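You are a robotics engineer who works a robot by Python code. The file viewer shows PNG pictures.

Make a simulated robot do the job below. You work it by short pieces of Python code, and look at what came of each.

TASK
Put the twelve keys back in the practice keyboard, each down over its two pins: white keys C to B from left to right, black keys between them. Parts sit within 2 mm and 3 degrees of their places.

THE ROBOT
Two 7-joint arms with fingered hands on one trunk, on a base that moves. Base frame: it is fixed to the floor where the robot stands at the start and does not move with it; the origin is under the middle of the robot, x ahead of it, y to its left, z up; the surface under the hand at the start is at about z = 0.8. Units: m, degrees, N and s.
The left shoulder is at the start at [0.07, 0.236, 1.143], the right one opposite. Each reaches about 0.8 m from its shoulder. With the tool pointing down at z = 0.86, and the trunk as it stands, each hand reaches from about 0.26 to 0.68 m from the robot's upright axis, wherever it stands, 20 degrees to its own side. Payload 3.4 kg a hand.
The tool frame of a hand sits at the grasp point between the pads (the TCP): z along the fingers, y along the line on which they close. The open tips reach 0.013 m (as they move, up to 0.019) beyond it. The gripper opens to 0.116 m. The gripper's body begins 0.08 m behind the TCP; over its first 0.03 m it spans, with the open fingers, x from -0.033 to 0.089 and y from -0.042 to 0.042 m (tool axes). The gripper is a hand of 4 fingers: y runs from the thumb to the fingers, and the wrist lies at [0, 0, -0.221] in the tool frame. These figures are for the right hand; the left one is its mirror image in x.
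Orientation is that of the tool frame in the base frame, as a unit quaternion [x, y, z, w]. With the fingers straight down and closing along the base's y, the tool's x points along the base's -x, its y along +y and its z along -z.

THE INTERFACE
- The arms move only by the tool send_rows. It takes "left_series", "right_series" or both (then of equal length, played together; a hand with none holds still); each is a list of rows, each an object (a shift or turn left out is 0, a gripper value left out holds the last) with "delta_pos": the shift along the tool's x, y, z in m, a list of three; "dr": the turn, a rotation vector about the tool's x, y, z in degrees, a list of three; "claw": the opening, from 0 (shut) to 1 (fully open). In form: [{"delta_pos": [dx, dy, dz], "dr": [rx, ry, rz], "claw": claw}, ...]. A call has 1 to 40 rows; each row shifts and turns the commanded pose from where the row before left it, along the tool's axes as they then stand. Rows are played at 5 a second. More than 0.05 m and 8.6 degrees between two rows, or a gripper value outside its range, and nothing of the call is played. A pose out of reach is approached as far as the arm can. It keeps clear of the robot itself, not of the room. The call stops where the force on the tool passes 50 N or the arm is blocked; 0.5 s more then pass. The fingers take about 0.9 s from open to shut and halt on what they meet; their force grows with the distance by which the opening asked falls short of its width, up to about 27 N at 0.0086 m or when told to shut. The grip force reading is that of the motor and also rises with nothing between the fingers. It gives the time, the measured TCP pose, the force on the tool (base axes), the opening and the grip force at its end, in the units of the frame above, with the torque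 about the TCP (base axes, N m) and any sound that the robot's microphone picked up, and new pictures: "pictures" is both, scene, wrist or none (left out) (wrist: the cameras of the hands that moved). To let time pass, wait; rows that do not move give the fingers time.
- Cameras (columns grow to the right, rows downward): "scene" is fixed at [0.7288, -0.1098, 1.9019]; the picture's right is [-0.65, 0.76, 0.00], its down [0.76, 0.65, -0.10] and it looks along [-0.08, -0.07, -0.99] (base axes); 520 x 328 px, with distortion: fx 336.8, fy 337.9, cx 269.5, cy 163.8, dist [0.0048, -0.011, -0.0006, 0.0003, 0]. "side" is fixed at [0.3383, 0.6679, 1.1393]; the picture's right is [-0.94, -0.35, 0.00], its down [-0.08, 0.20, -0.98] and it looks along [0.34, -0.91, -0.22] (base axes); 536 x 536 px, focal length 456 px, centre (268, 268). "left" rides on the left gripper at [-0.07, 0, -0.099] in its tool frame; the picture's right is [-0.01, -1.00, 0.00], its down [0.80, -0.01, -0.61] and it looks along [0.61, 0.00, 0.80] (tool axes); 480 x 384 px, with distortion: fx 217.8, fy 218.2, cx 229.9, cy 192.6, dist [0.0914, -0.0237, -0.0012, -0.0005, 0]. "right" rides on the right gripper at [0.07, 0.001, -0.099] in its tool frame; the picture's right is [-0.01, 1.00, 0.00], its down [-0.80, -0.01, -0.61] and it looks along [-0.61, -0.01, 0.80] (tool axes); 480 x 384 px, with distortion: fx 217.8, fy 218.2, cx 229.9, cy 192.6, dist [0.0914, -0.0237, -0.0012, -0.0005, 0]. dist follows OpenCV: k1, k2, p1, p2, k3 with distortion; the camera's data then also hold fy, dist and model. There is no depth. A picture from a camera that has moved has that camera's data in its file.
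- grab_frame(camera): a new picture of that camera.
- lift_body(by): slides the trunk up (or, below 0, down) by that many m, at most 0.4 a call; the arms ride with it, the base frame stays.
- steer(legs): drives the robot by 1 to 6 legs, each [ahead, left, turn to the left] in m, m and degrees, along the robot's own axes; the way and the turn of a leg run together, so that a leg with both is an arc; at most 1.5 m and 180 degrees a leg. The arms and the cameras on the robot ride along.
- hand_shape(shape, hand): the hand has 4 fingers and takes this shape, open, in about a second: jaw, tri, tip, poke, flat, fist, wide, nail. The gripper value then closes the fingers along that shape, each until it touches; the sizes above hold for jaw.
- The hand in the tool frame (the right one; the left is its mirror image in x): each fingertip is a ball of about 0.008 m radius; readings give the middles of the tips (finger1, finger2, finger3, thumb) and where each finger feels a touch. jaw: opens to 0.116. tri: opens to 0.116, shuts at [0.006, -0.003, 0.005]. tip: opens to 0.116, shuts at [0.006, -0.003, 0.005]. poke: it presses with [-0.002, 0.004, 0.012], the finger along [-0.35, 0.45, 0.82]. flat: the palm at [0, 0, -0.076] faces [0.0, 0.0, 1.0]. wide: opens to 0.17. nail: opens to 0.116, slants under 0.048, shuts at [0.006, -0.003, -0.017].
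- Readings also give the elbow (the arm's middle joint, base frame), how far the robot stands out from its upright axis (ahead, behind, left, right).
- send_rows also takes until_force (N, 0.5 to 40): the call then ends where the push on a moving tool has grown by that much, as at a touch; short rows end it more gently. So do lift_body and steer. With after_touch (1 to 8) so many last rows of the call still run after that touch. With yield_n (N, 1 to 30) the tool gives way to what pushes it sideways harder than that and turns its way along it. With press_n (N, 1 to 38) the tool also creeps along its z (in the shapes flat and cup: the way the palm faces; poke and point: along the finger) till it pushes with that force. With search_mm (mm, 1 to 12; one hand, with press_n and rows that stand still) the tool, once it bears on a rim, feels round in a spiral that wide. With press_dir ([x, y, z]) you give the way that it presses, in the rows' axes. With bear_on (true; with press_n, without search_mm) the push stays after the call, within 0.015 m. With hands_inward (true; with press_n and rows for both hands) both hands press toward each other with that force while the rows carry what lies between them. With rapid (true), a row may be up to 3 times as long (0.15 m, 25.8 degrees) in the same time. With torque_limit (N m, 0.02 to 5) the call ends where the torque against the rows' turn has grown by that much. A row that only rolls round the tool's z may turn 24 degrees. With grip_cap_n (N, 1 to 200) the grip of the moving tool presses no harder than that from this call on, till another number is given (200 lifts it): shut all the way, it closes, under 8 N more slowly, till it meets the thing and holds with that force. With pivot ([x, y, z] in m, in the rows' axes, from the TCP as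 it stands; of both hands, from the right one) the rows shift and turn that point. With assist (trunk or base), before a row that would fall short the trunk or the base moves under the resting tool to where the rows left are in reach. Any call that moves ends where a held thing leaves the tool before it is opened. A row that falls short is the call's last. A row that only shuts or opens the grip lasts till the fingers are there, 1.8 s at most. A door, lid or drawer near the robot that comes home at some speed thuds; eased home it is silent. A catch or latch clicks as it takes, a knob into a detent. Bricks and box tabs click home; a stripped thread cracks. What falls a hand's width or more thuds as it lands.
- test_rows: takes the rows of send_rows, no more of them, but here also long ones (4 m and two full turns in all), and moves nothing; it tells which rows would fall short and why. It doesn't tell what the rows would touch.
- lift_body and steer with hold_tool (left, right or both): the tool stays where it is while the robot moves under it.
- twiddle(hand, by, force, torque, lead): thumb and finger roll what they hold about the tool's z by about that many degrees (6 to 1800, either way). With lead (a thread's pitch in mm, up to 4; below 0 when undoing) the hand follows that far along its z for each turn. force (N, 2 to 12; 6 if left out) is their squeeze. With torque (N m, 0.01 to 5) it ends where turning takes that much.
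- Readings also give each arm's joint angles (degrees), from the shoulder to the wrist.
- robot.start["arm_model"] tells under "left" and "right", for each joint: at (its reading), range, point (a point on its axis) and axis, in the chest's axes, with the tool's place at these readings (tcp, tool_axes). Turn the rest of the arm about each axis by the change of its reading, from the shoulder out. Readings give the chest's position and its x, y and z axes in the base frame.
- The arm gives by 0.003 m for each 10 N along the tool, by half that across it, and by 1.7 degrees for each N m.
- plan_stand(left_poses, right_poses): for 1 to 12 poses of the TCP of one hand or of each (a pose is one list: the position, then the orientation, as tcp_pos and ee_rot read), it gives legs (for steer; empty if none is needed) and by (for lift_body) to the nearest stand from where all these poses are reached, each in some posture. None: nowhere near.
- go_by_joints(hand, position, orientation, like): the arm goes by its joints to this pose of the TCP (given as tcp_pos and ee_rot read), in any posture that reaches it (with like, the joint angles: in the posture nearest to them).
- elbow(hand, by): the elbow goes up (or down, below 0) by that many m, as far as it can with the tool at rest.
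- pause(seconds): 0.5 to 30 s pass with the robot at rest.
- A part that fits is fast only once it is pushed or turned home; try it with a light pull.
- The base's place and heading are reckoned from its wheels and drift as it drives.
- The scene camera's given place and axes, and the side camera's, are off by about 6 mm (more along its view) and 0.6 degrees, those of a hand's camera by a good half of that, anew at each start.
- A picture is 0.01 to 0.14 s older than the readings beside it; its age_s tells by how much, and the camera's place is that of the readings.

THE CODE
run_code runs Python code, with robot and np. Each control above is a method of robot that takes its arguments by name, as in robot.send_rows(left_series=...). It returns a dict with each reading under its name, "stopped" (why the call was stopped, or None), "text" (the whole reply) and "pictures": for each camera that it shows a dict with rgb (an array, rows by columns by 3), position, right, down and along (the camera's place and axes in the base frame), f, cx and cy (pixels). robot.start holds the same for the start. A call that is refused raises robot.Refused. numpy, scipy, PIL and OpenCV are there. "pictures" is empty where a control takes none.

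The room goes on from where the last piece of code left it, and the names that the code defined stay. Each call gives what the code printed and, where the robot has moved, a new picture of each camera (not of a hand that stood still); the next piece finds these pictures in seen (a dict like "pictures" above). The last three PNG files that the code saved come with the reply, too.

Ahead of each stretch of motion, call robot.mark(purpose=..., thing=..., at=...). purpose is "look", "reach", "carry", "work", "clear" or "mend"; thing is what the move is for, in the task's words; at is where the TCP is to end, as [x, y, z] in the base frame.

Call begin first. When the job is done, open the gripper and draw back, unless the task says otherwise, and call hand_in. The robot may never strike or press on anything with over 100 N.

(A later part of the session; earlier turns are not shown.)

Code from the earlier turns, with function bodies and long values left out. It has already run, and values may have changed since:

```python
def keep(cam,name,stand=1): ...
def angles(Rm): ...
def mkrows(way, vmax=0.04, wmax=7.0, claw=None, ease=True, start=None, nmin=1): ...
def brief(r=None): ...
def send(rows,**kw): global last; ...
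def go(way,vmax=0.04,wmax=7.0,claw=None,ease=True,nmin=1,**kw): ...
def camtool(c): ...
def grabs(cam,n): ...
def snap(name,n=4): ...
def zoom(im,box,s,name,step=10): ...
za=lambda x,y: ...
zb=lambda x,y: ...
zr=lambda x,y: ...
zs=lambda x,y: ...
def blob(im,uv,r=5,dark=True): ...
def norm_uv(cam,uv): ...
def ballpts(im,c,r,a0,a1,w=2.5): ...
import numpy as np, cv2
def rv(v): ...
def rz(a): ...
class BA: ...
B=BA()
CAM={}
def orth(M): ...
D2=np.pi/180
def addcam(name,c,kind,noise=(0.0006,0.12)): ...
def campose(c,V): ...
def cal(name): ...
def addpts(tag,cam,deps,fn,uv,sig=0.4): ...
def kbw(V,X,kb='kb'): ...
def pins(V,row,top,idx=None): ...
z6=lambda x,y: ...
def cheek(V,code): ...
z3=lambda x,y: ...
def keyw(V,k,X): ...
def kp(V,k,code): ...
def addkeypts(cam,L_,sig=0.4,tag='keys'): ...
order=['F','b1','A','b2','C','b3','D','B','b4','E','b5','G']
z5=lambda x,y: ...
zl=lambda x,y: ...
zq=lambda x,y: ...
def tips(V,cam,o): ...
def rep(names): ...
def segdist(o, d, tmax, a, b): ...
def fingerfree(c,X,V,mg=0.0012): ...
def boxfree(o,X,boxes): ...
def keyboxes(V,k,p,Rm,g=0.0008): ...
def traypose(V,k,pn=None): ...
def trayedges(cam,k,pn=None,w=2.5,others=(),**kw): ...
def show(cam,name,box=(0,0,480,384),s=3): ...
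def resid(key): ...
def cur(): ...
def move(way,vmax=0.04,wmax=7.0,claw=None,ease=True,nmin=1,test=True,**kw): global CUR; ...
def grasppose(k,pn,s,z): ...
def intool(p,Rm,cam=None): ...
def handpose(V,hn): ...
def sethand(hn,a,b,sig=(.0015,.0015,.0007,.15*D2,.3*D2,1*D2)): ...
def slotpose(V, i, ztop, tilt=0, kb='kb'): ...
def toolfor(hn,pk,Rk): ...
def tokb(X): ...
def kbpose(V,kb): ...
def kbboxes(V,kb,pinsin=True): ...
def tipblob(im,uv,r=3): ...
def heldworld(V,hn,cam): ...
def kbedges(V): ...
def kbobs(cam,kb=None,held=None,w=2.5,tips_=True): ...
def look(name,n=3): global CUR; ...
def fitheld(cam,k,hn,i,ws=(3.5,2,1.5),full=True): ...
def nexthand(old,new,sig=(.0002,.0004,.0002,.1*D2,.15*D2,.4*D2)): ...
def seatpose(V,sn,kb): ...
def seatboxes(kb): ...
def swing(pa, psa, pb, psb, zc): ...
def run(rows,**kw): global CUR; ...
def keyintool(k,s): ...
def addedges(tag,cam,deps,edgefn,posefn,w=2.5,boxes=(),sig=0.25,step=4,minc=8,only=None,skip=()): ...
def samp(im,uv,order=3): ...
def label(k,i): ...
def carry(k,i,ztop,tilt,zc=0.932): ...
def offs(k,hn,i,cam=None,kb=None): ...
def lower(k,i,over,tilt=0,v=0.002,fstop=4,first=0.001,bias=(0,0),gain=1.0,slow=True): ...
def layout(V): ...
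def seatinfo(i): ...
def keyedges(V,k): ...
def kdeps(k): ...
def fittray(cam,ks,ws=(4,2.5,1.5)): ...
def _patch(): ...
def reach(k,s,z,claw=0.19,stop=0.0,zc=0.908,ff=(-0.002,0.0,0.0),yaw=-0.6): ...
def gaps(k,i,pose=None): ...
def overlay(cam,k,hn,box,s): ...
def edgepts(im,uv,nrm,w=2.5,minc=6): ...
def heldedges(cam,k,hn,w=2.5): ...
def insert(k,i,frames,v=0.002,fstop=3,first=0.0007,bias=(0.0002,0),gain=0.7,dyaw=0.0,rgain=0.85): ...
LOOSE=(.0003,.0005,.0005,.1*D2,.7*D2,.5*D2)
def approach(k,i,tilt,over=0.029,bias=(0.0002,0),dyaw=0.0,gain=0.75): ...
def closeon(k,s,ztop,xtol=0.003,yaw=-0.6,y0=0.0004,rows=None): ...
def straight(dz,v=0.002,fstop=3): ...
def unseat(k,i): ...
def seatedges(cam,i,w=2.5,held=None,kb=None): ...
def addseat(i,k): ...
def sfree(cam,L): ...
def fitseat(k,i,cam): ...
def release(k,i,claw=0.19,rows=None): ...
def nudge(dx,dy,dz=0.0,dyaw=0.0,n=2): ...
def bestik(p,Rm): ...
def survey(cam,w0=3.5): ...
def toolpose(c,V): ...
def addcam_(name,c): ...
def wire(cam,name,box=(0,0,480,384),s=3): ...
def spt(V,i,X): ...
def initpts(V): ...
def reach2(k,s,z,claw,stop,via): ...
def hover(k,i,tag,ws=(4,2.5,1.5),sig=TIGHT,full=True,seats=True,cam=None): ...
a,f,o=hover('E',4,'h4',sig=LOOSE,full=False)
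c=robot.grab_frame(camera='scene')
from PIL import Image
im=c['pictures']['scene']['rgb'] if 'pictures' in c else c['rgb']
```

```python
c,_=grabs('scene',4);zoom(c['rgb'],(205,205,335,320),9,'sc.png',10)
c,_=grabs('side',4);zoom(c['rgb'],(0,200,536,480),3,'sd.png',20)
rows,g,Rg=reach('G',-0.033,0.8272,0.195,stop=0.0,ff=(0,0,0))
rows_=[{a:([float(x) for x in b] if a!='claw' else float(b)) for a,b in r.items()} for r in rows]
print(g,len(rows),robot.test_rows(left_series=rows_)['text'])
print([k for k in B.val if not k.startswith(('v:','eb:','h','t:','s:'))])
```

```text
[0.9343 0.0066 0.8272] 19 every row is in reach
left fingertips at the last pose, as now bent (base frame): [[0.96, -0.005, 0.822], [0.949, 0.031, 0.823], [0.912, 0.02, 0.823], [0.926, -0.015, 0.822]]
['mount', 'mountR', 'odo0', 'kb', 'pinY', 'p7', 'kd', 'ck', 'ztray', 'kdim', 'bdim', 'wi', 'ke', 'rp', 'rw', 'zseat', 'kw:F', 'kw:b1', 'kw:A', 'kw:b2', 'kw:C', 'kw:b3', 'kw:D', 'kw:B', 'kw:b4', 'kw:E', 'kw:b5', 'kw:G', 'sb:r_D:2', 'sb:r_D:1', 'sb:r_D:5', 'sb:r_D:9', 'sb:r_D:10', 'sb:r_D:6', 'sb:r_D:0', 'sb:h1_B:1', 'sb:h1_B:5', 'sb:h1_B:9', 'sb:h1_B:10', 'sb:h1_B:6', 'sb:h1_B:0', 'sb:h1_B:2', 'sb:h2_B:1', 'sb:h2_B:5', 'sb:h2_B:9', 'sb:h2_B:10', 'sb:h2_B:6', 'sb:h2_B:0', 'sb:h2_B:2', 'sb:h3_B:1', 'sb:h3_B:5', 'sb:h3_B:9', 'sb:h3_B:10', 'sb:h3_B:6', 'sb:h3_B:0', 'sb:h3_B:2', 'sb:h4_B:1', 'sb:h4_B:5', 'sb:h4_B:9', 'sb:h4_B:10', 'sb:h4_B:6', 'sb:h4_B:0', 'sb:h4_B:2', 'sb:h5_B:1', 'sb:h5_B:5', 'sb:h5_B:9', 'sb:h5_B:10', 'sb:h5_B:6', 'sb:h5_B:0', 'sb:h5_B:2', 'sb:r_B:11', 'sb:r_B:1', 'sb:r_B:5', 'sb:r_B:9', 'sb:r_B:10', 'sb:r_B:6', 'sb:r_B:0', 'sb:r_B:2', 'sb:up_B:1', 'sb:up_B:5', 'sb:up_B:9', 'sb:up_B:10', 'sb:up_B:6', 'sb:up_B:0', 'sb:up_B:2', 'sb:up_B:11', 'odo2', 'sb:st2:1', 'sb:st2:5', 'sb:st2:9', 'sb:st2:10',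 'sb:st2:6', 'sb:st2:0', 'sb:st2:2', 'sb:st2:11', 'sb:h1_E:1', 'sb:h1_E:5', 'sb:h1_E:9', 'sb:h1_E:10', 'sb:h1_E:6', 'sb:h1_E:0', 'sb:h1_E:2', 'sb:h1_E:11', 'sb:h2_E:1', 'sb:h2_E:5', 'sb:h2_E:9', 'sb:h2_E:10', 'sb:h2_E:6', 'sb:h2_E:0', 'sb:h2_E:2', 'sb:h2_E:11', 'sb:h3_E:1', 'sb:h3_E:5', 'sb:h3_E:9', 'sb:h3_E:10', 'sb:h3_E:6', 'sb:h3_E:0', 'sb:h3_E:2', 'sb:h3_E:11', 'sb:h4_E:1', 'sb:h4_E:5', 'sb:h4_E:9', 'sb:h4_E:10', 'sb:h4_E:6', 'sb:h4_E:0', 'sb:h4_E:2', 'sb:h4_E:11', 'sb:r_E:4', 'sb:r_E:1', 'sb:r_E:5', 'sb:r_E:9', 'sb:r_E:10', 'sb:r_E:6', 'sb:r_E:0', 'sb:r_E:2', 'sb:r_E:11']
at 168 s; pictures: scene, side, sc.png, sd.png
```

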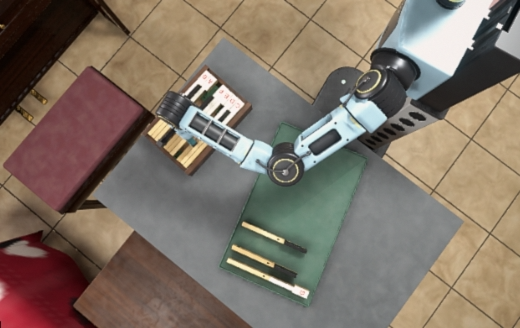

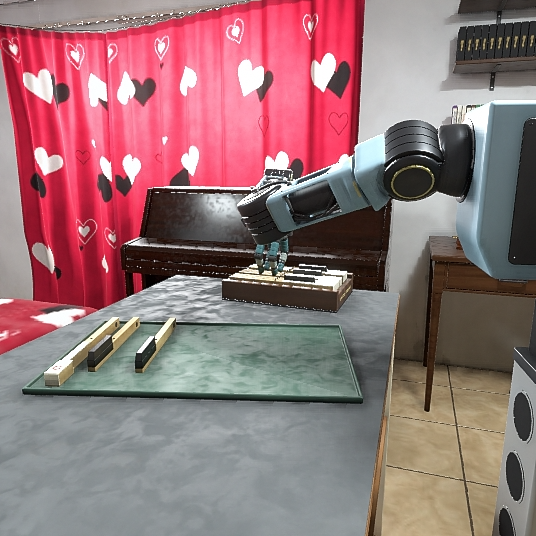

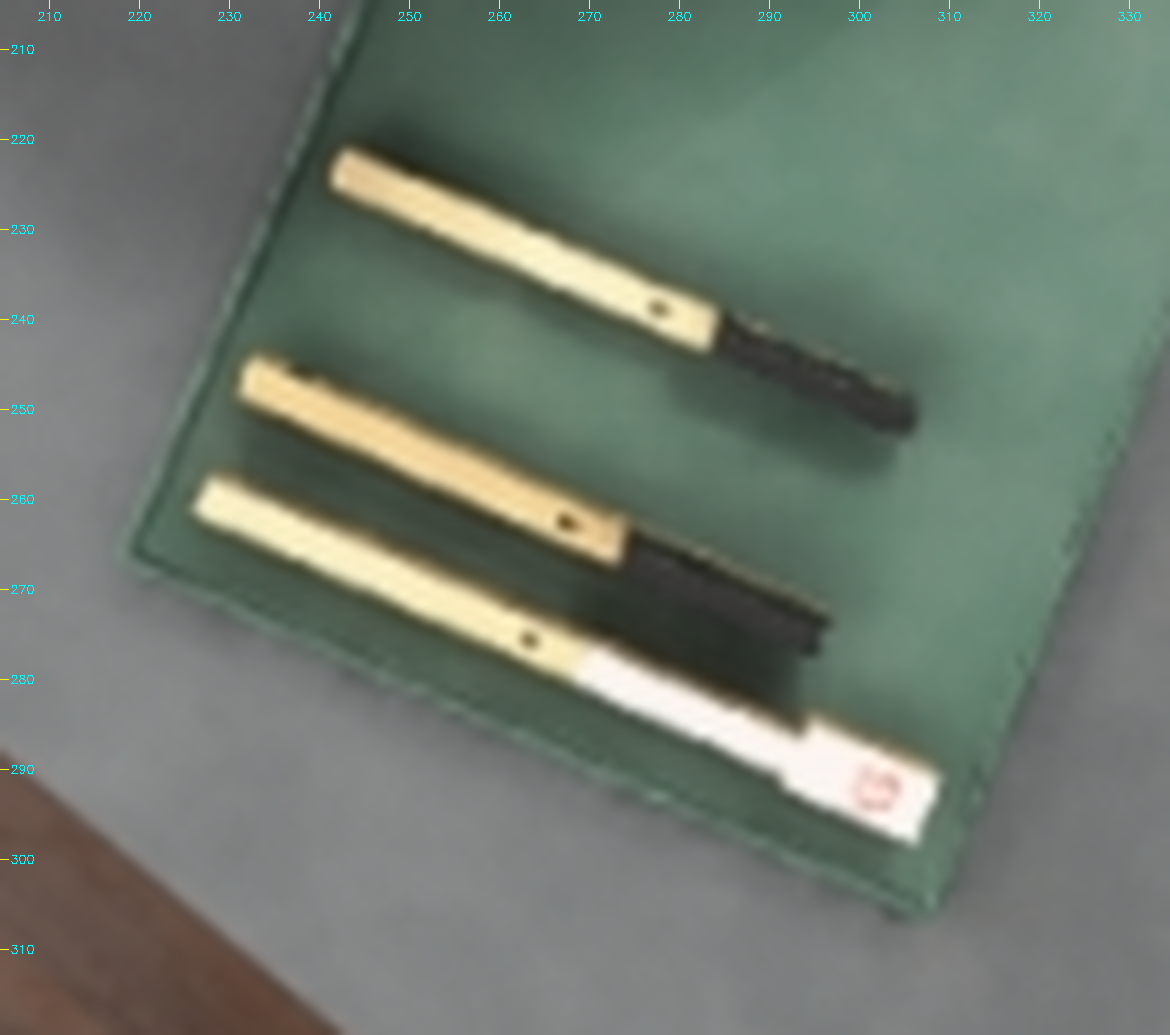

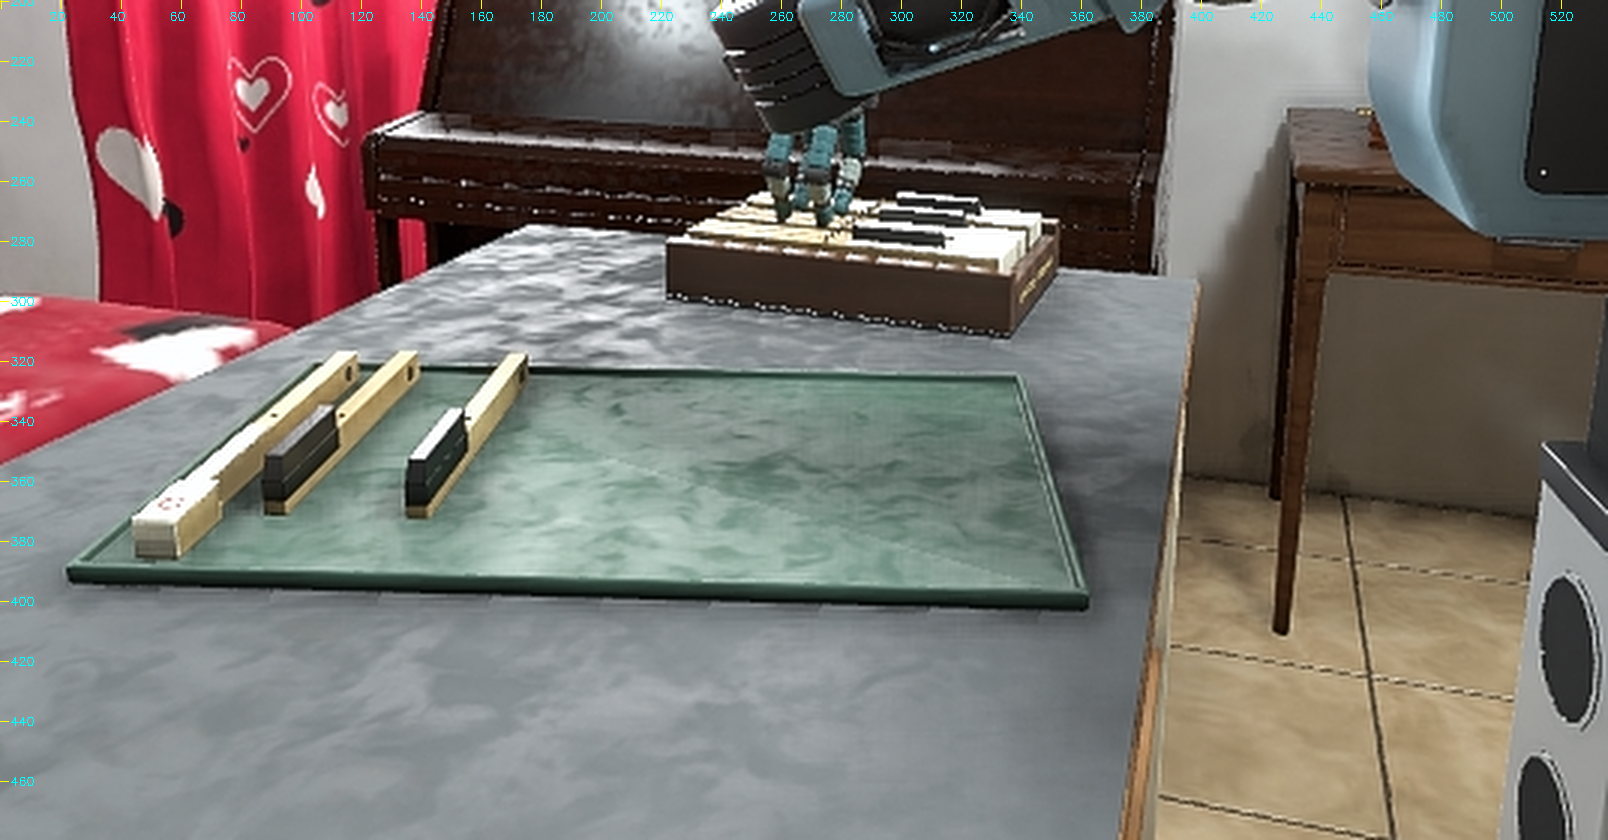

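```python
rows,g,Rg=reach('G',-0.033,0.8272,0.195,stop=0.014,ff=(0,0,0))
run(rows)
look('g_G');fittray('g_G',['G','b5']);resid('g_G/Et:G.');resid('g_G/Et:b5.');keyintool('G',-0.033)
print(np.round(B.val['v:g_G'][:3]*1e3,2),np.round(np.degrees(B.val['v:g_G'][3:]),2))
show('g_G','a.png')
```

```text
t 172.1 p [0.9383 0.0074 0.8414] ang [106.83   0.02  -0.16] F [-0.2, -0.3, -0.1] T [-0.02, -0.02, -0.01] open 0.0221 grip 0.1 stopped None
    left_joint angles: [46.1, 104.5, -99.4, 42.9, -41.2, 65.9, -157.4] | left joints allow a turn about the tool's z of: [10.0, -340.0]
g_G/Et:G. sl:-0.06/0.15(58) sr:0.05/0.12(58) o1:0.13/0.04(2) o2:0.22/0.03(2) o3:-0.15/0.01(2) o4:-0.06/0.01(2) wb:0.23/0.08(4) il:-0.00/0.09(14) ir:-0.05/0.14(14) hl:0.09/0.13(6) hr:-0.04/0.17(6) hf:-0.12/0.03(5)
g_G/Et:b5. sl:-0.12/0.11(42) sr:0.10/0.08(43) o1:0.07/0.00(1) o2:-0.16/0.02(2) o3:-0.14/0.05(2) kf:0.16/0.02(3)
G grip point in tool mm [ 2.41 -2.62 17.16] rot [ 0.27 -0.09 -0.64]
[ 0.8   0.99 -0.4 ] [ 0.06 -0.   -0.15]
at 172 s; pictures: scene, left, side, a.png
```

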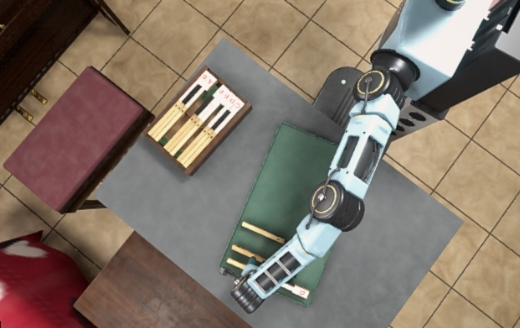

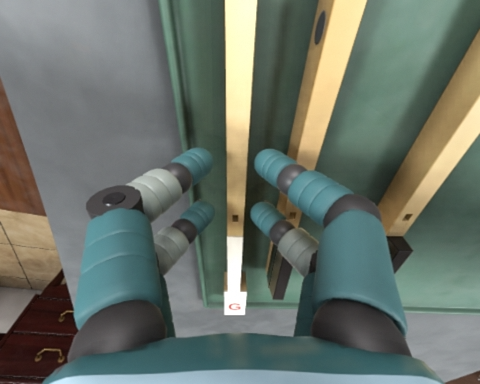

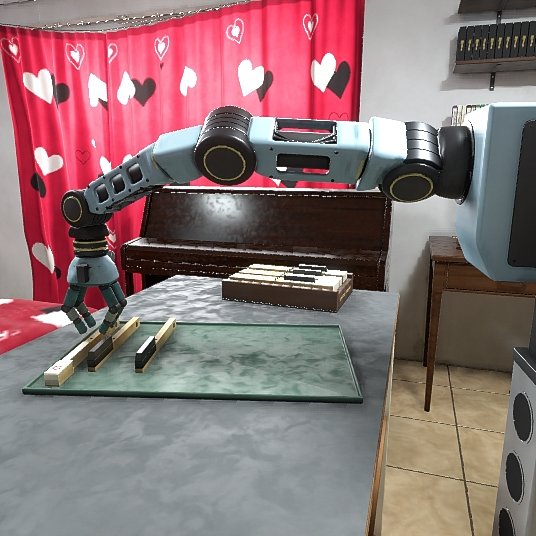

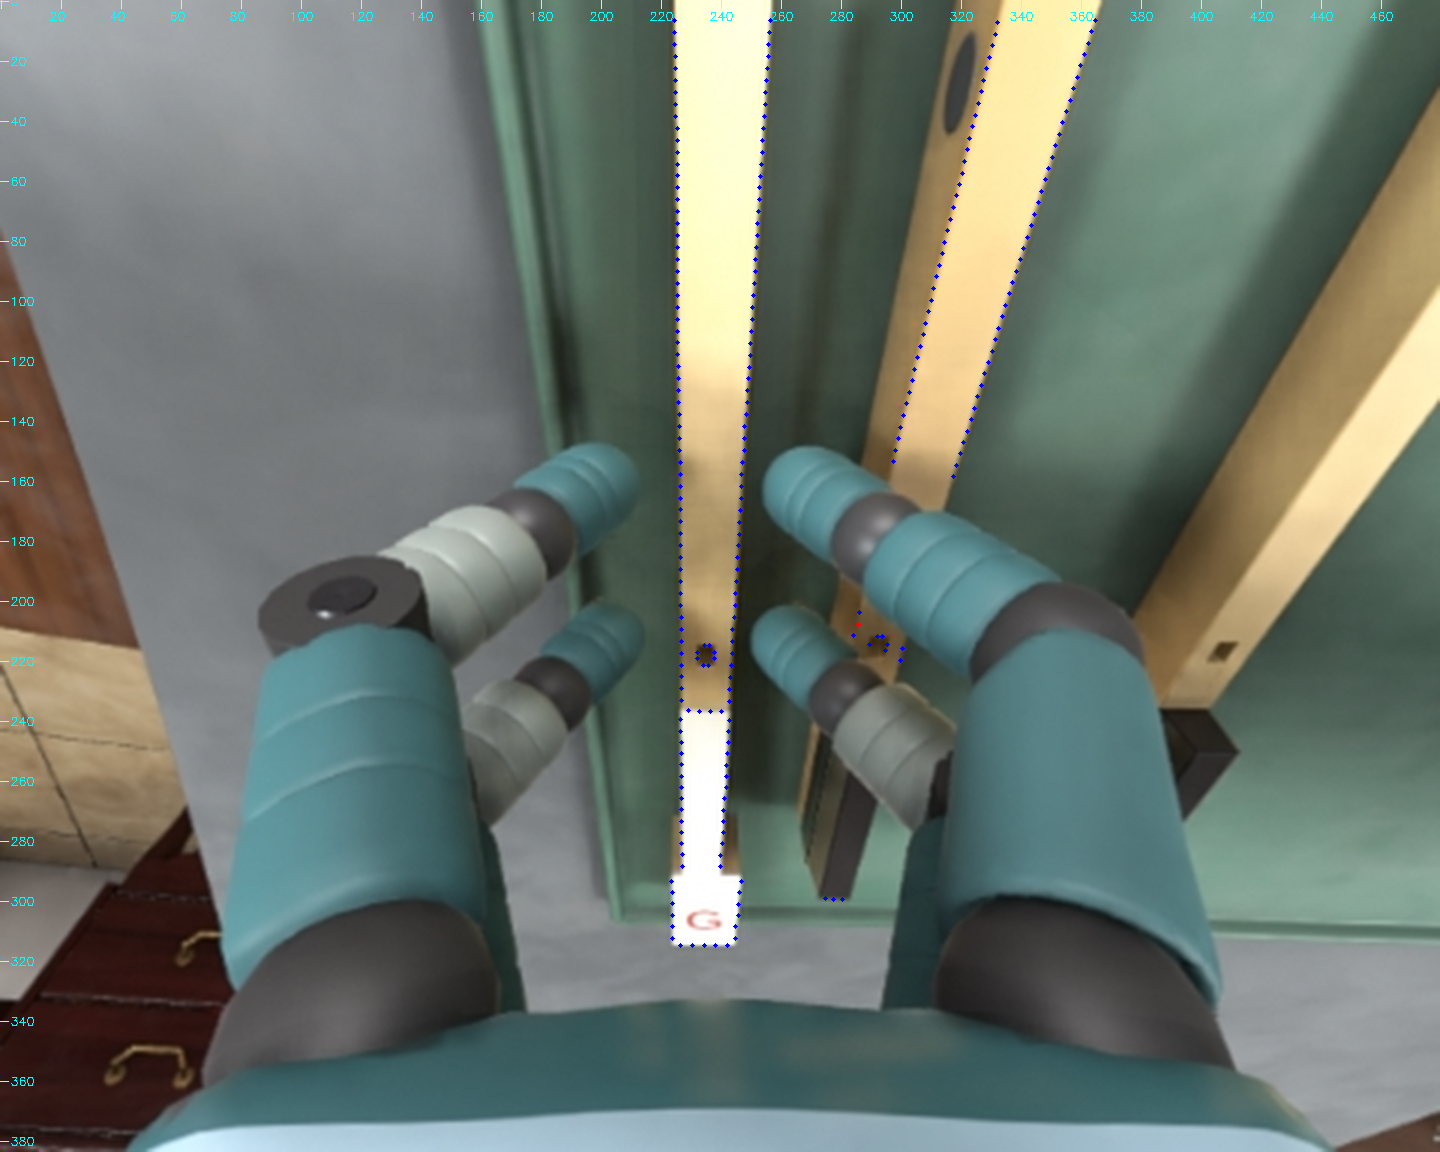

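```python
g,e=keyintool('G',-0.033)
dx=g[0]-np.clip(g[0],-0.001,0.001);dy=0.9*(g[1]-0.0004);dz=0.95*(g[2]-0.002)
rows=[{'delta_pos':[dx*.6,dy*.7,dz*.45],'claw':0.18},{'delta_pos':[dx*.4,dy*.3,dz*.4]},{'delta_pos':[0,0,dz*.15]},{'claw':0.0}]
closeon('G',-0.033,0.002,rows=rows)
show('c_G','a.png')
```

```text
G grip point in tool mm [ 2.41 -2.62 17.16] rot [ 0.27 -0.09 -0.64]
t 174.8 p [0.9352 0.008  0.8264] ang [106.83   0.05  -0.32] F [0.1, -0.1, -0.2] T [0.04, -0.01, -0.02] open 0.0083 grip 14.1 stopped None
    left_touch: [[-0.0189, 0.0075, 0.0058], [0.0193, 0.0056, 0.0045], [0.0183, -0.006, 0.0037], [-0.0183, -0.0057, 0.0038]] | left_joint angles: [46.6, 103.4, -102.7, 43.3, -38.9, 63.5, -157.9] | left joints allow a turn about the tool's z of: [10.0, -340.0]
c_G/Et:G@c. sl:0.07/0.12(49) sr:-0.04/0.12(49) o1:0.28/0.01(2) o2:-0.10/0.04(2) o3:0.05/0.01(2) o4:-0.12/0.01(2) wb:0.25/0.49(5) il:0.02/0.10(14) ir:-0.03/0.13(14) hl:0.04/0.14(6) hr:-0.05/0.12(6) hf:0.01/0.05(6)
G grip point in tool mm [1.35 0.09 1.45] rot [ 0.16 -0.03 -0.27]
c_G/Et:b5. sl:-0.07/0.12(42) sr:0.05/0.08(46) kf:-0.13/0.00(1)
h:G [ 0.0343 -0.0001  0.0015] [ 0.1596 -0.0323 -0.2716]
at 175 s; pictures: scene, left, side, a.png
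```

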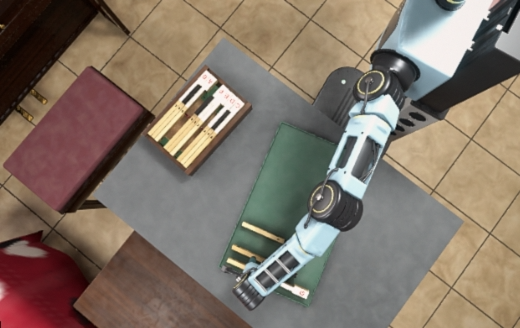

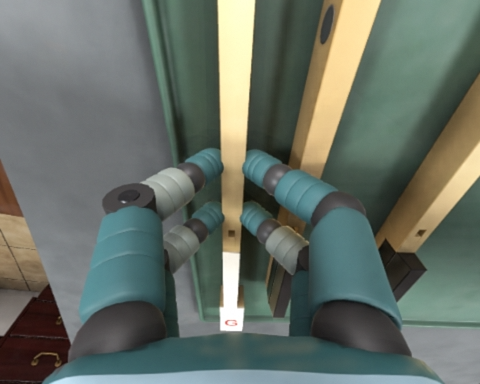

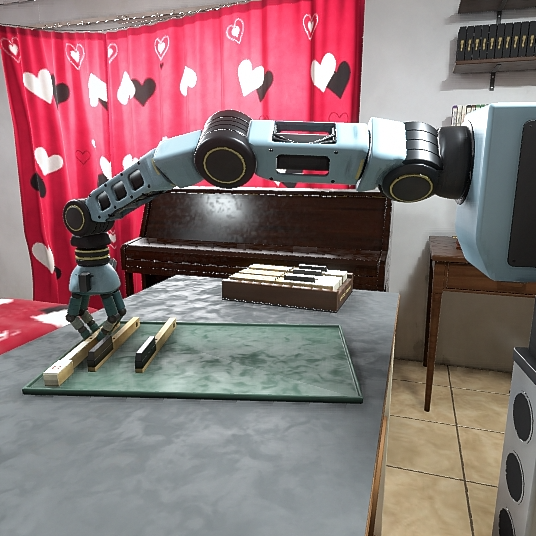

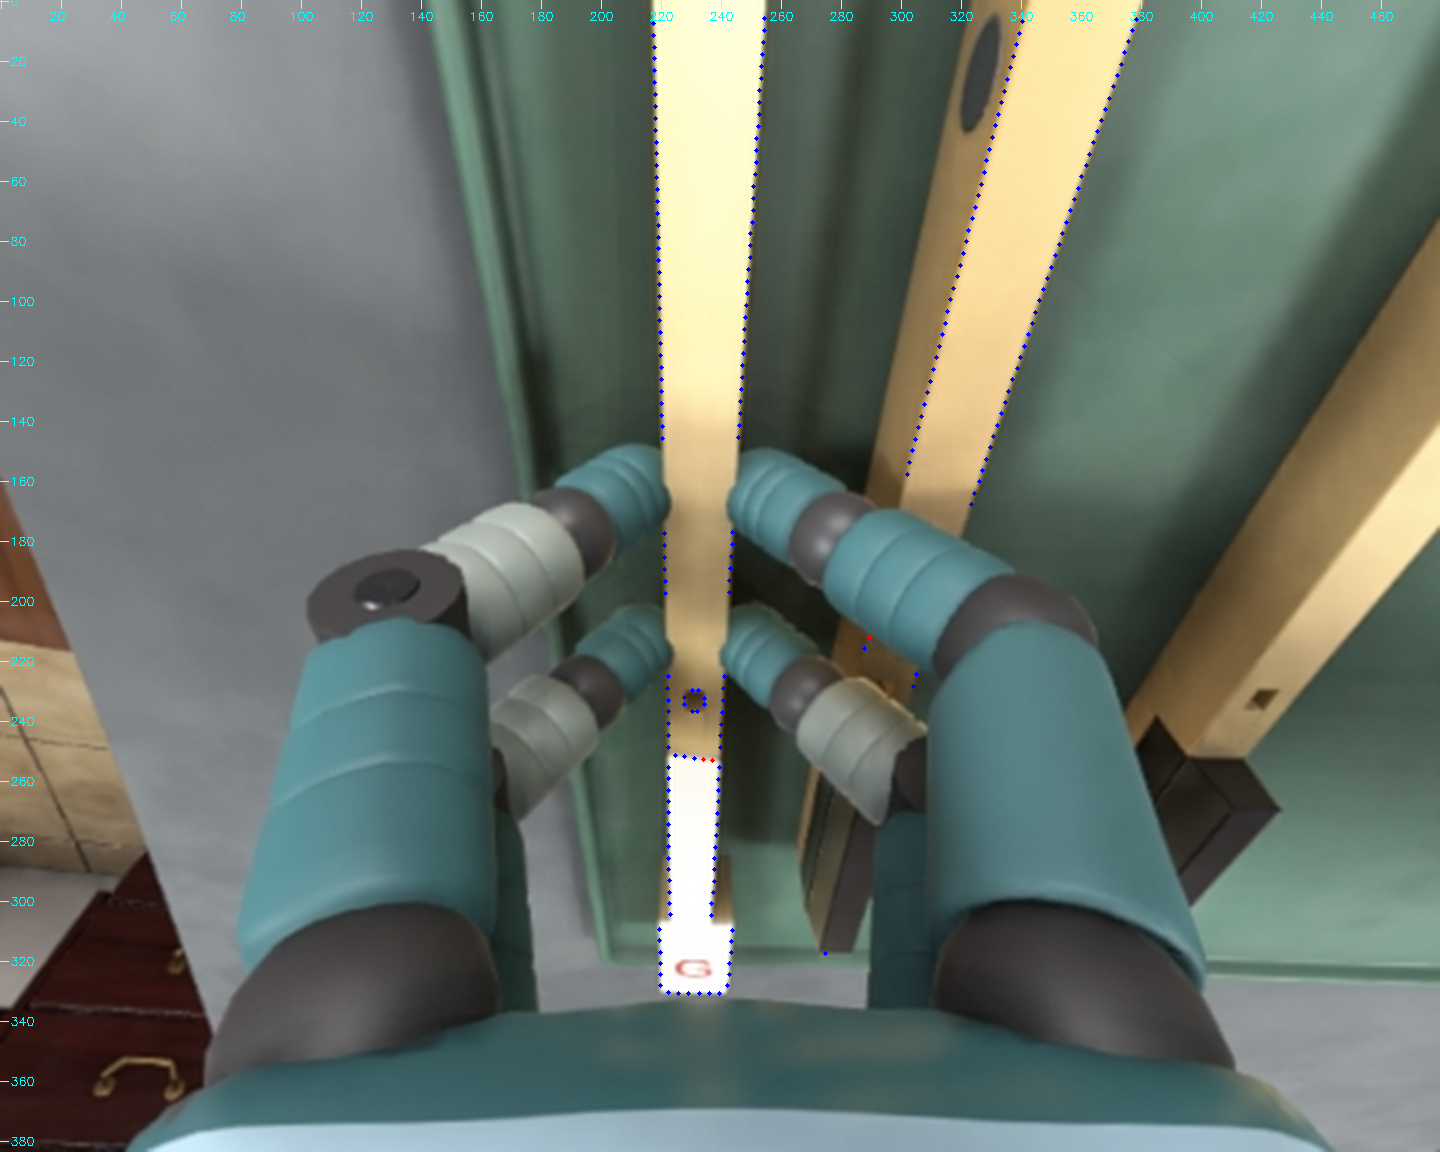

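```python
carry('G',7,0.910,4.5,zc=0.935)
hover('G',7,'h1',full=False);gaps('G',7)
show('h1_G','a.png')
```

```text
t 179.4 p [ 0.7346 -0.459   0.9142] ang [179.19   4.7   -0.15] F [-0.3, -0.3, -0.4] T [0.0, 0.0, 0.01] open 0.0083 grip 13.9 stopped None
    left_touch: [[-0.0186, 0.0066, 0.0051], [0.0187, 0.007, 0.0039], [0.0195, -0.0069, 0.0042], [-0.018, -0.006, 0.0036]] | left_joint angles: [-51.8, 130.6, 19.4, 68.3, -54.8, 65.4, -14.7] | left joints allow a turn about the tool's z of: [160.0, -200.0]
view shift mm [-0.81  0.89 -0.6 ] [-0.15  0.04  0.06] hand [34.25  0.03  1.02] [ 0.17 -0.75 -0.12]
balance hole-pin mm [-3.28  1.85] over seat 50.9 | front [-2.76  1.93] over front tip 33.5 | roll,tilt,yaw [ 0.19  5.29 -0.05]
gaps (front,hole,tail,head) mm: ['F# [-1.34, -1.09, -0.76]', 'F [-1.23]', 'A [2.83]']
at 179 s; pictures: scene, left, side, a.png
```

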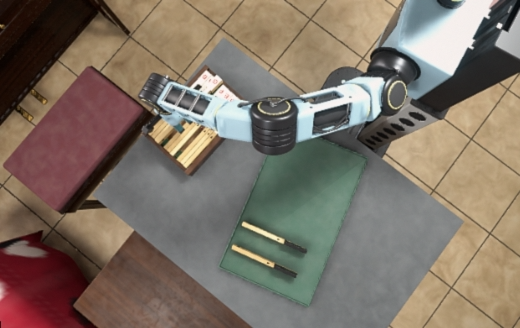

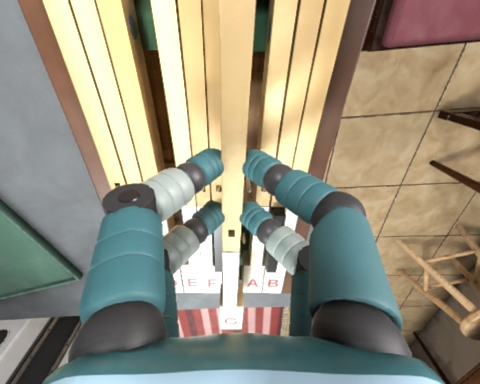

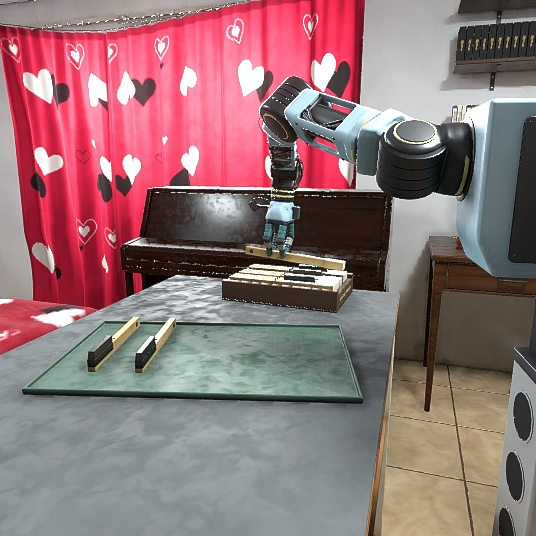

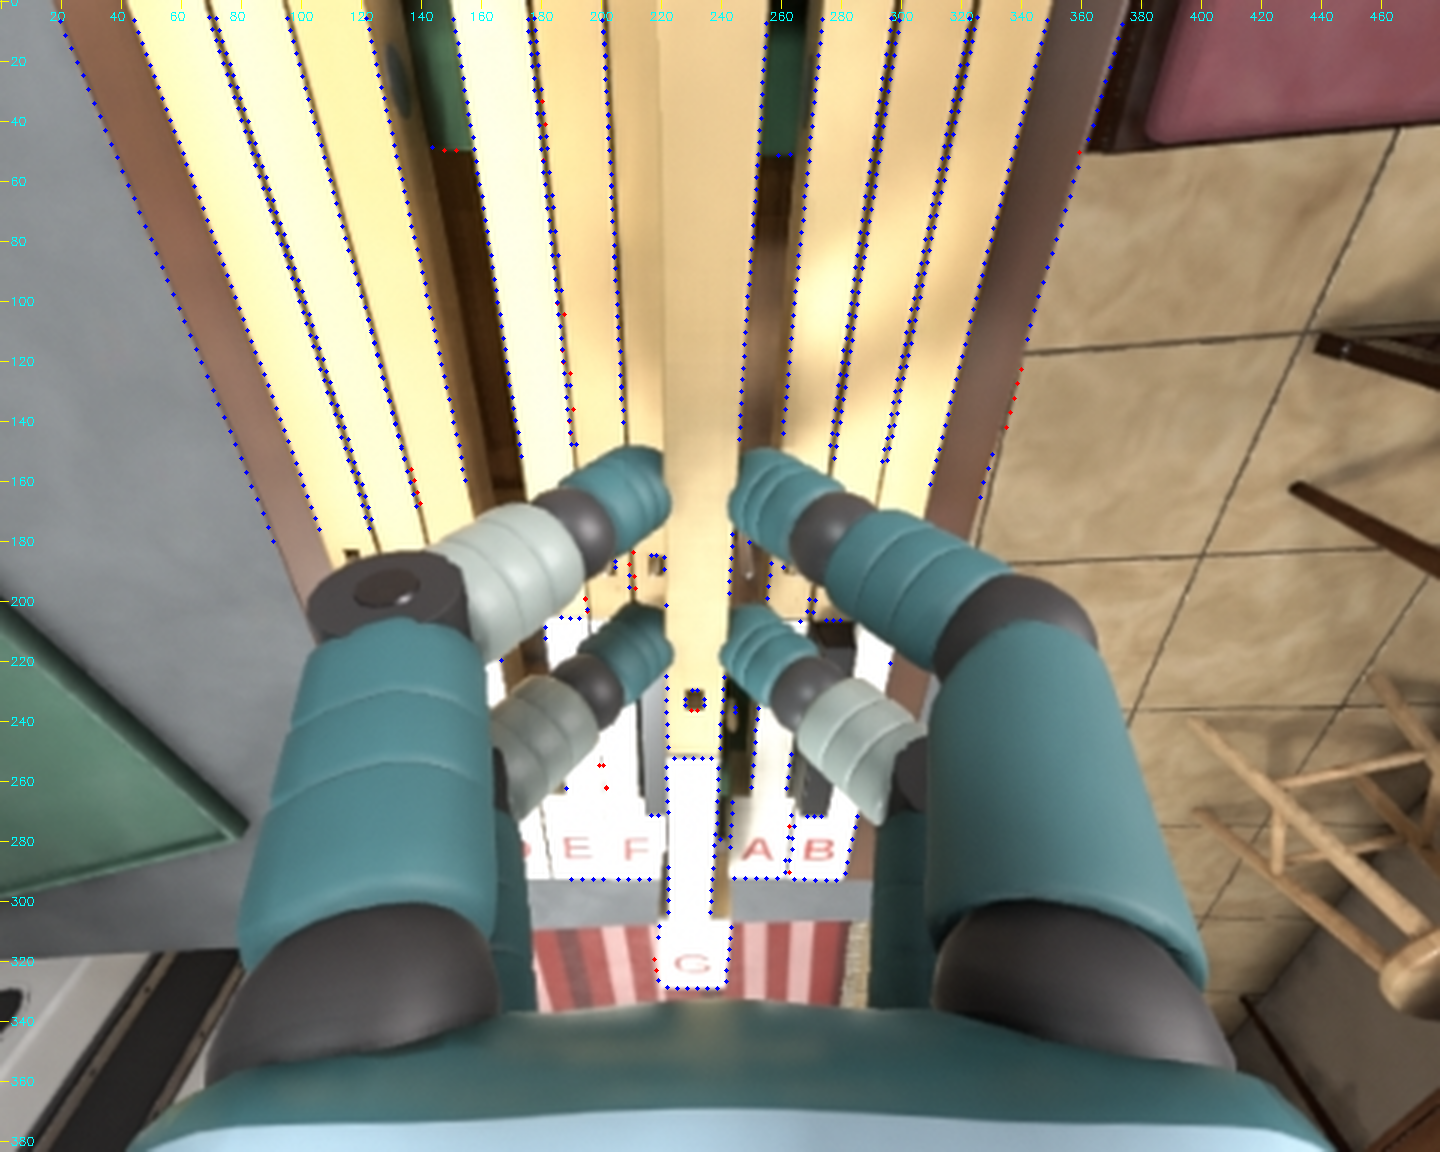

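```python
approach('G',7,4.5,over=0.0355,bias=(0.0002,-0.0002),gain=0.9)
show('h2_G','a.png',(140,140,340,340),6);print(B.val['kdim'])
```

```text
t 180.9 p [ 0.7388 -0.4611  0.8986] ang [179.08   3.78  -0.15] F [0.4, -0.3, -1.3] T [-0.03, -0.04, -0.05] open 0.0083 grip 13.6 stopped None
    left_touch: [[-0.0193, 0.007, 0.0048], [0.0188, 0.0062, 0.0039], [0.0191, -0.0057, 0.0032], [-0.018, -0.0058, 0.0045]] | left_joint angles: [-55.6, 130.8, 20.5, 65.6, -53.4, 64.4, -16.5] | left joints allow a turn about the tool's z of: [160.0, -200.0]
view shift mm [-2.06  0.5  -0.46] [-0.18 -0.07  0.17] hand [34.21 -0.03  0.93] [ 0.16 -0.72 -0.18]
balance hole-pin mm [0.14 0.47] over seat 35.4 | front [0.52 0.37] over front tip 19.6 | roll,tilt,yaw [0.14 4.55 0.04]
gaps (front,hole,tail,head) mm: ['F# [0.17, 0.29, 0.45]', 'F [0.36]', 'A [1.24]']
[0.1233 0.0192 0.0982 0.1479 0.0126 0.023  0.0197 0.0014]
at 181 s; pictures: scene, left, side, a.png
```

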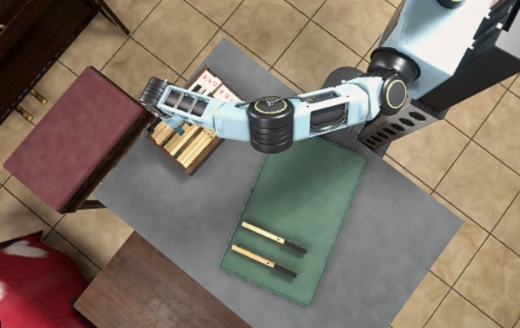

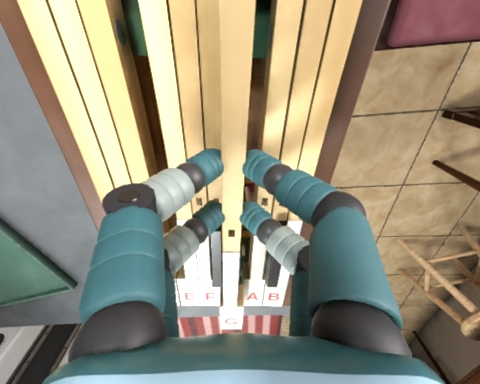

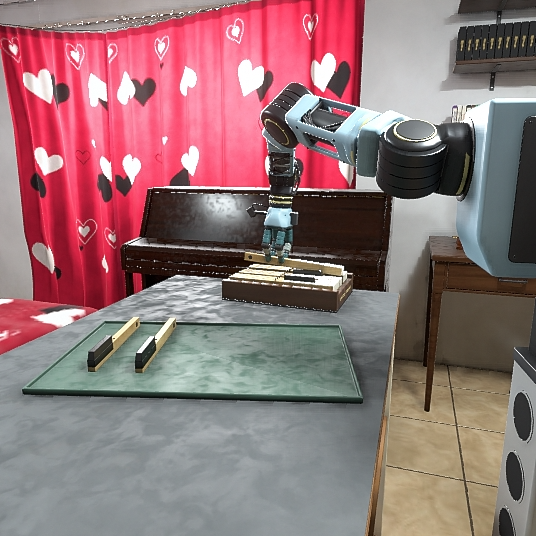

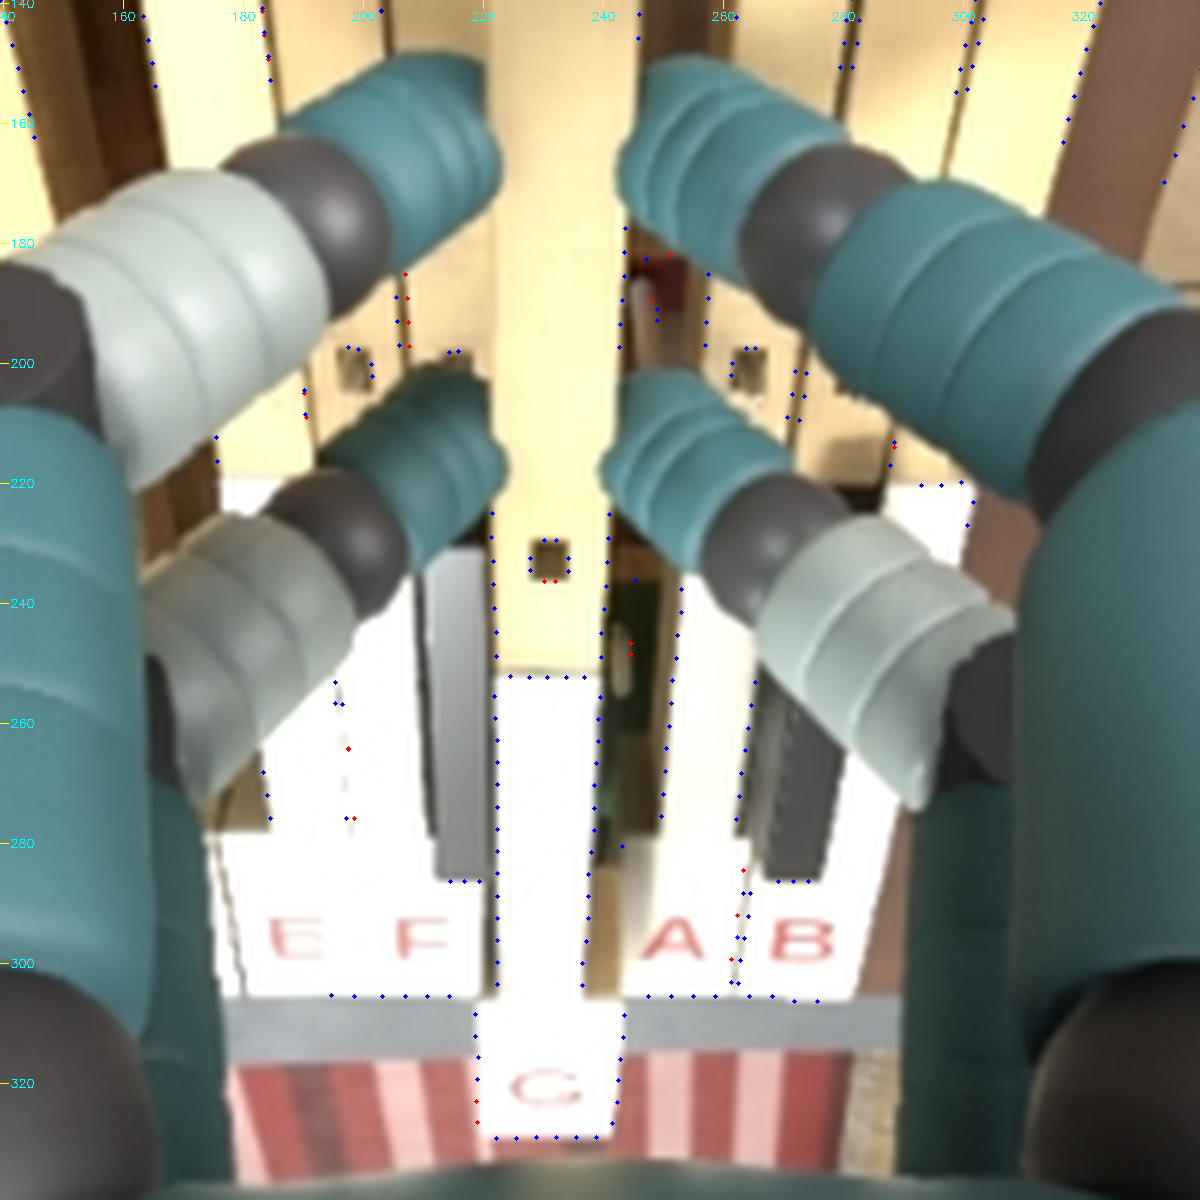

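```python
insert('G',7,[(0.0185,4.5)],v=0.0025,first=0.0015,bias=(0.0002,-0.0001),gain=1.0)
hover('G',7,'h3',full=False);gaps('G',7)
for j in (5,6,9): seatinfo(j)
show('h3_G','a.png',(140,160,340,360),6);wire('h3_G','b.png',(140,160,340,360),6)
```

```text
t 182.8 p [ 0.7384 -0.4614  0.882 ] ang [179.08   3.43  -0.26] F [1.1, 1.1, 0.6] T [0.03, 0.11, -0.03] open 0.0084 grip 13.8 stopped None
    left_touch: [[-0.0183, 0.0053, 0.005], [0.0184, 0.0051, 0.0041], [0.0191, -0.0064, 0.0044], [-0.018, -0.0057, 0.004]] | left_joint angles: [-58.7, 131.2, 21.2, 64.4, -52.5, 62.7, -17.1] | left joints allow a turn about the tool's z of: [160.0, -200.0]
view shift mm [ 0.14  2.06 -0.48] [-0.17 -0.06  0.19] hand [34.3  -0.05  0.38] [ 0.16  0.22 -0.09]
balance hole-pin mm [-0.79 -0.43] over seat 19.1 | front [-0.58 -0.21] over front tip 5.8 | roll,tilt,yaw [ 0.11  3.38 -0.11]
gaps (front,hole,tail,head) mm: ['F# [0.82, 1.19, 1.66]', 'F [0.88]', 'A [0.71]']
F  hole x,y,z mm [-0.28 -0.31 -0.09] front y -0.05 roll,tilt,yaw [-0.02  0.2  -0.1 ]
F# hole x,y,z mm [-0.2  -0.27  0.32] front y -0.37 roll,tilt,yaw [-0.18  0.15  0.12]
A  hole x,y,z mm [ 0.32  0.33 -0.22] front y -0.41 roll,tilt,yaw [1.03 0.16 0.19]
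at 183 s; pictures: scene, left, side, a.png, b.png
```

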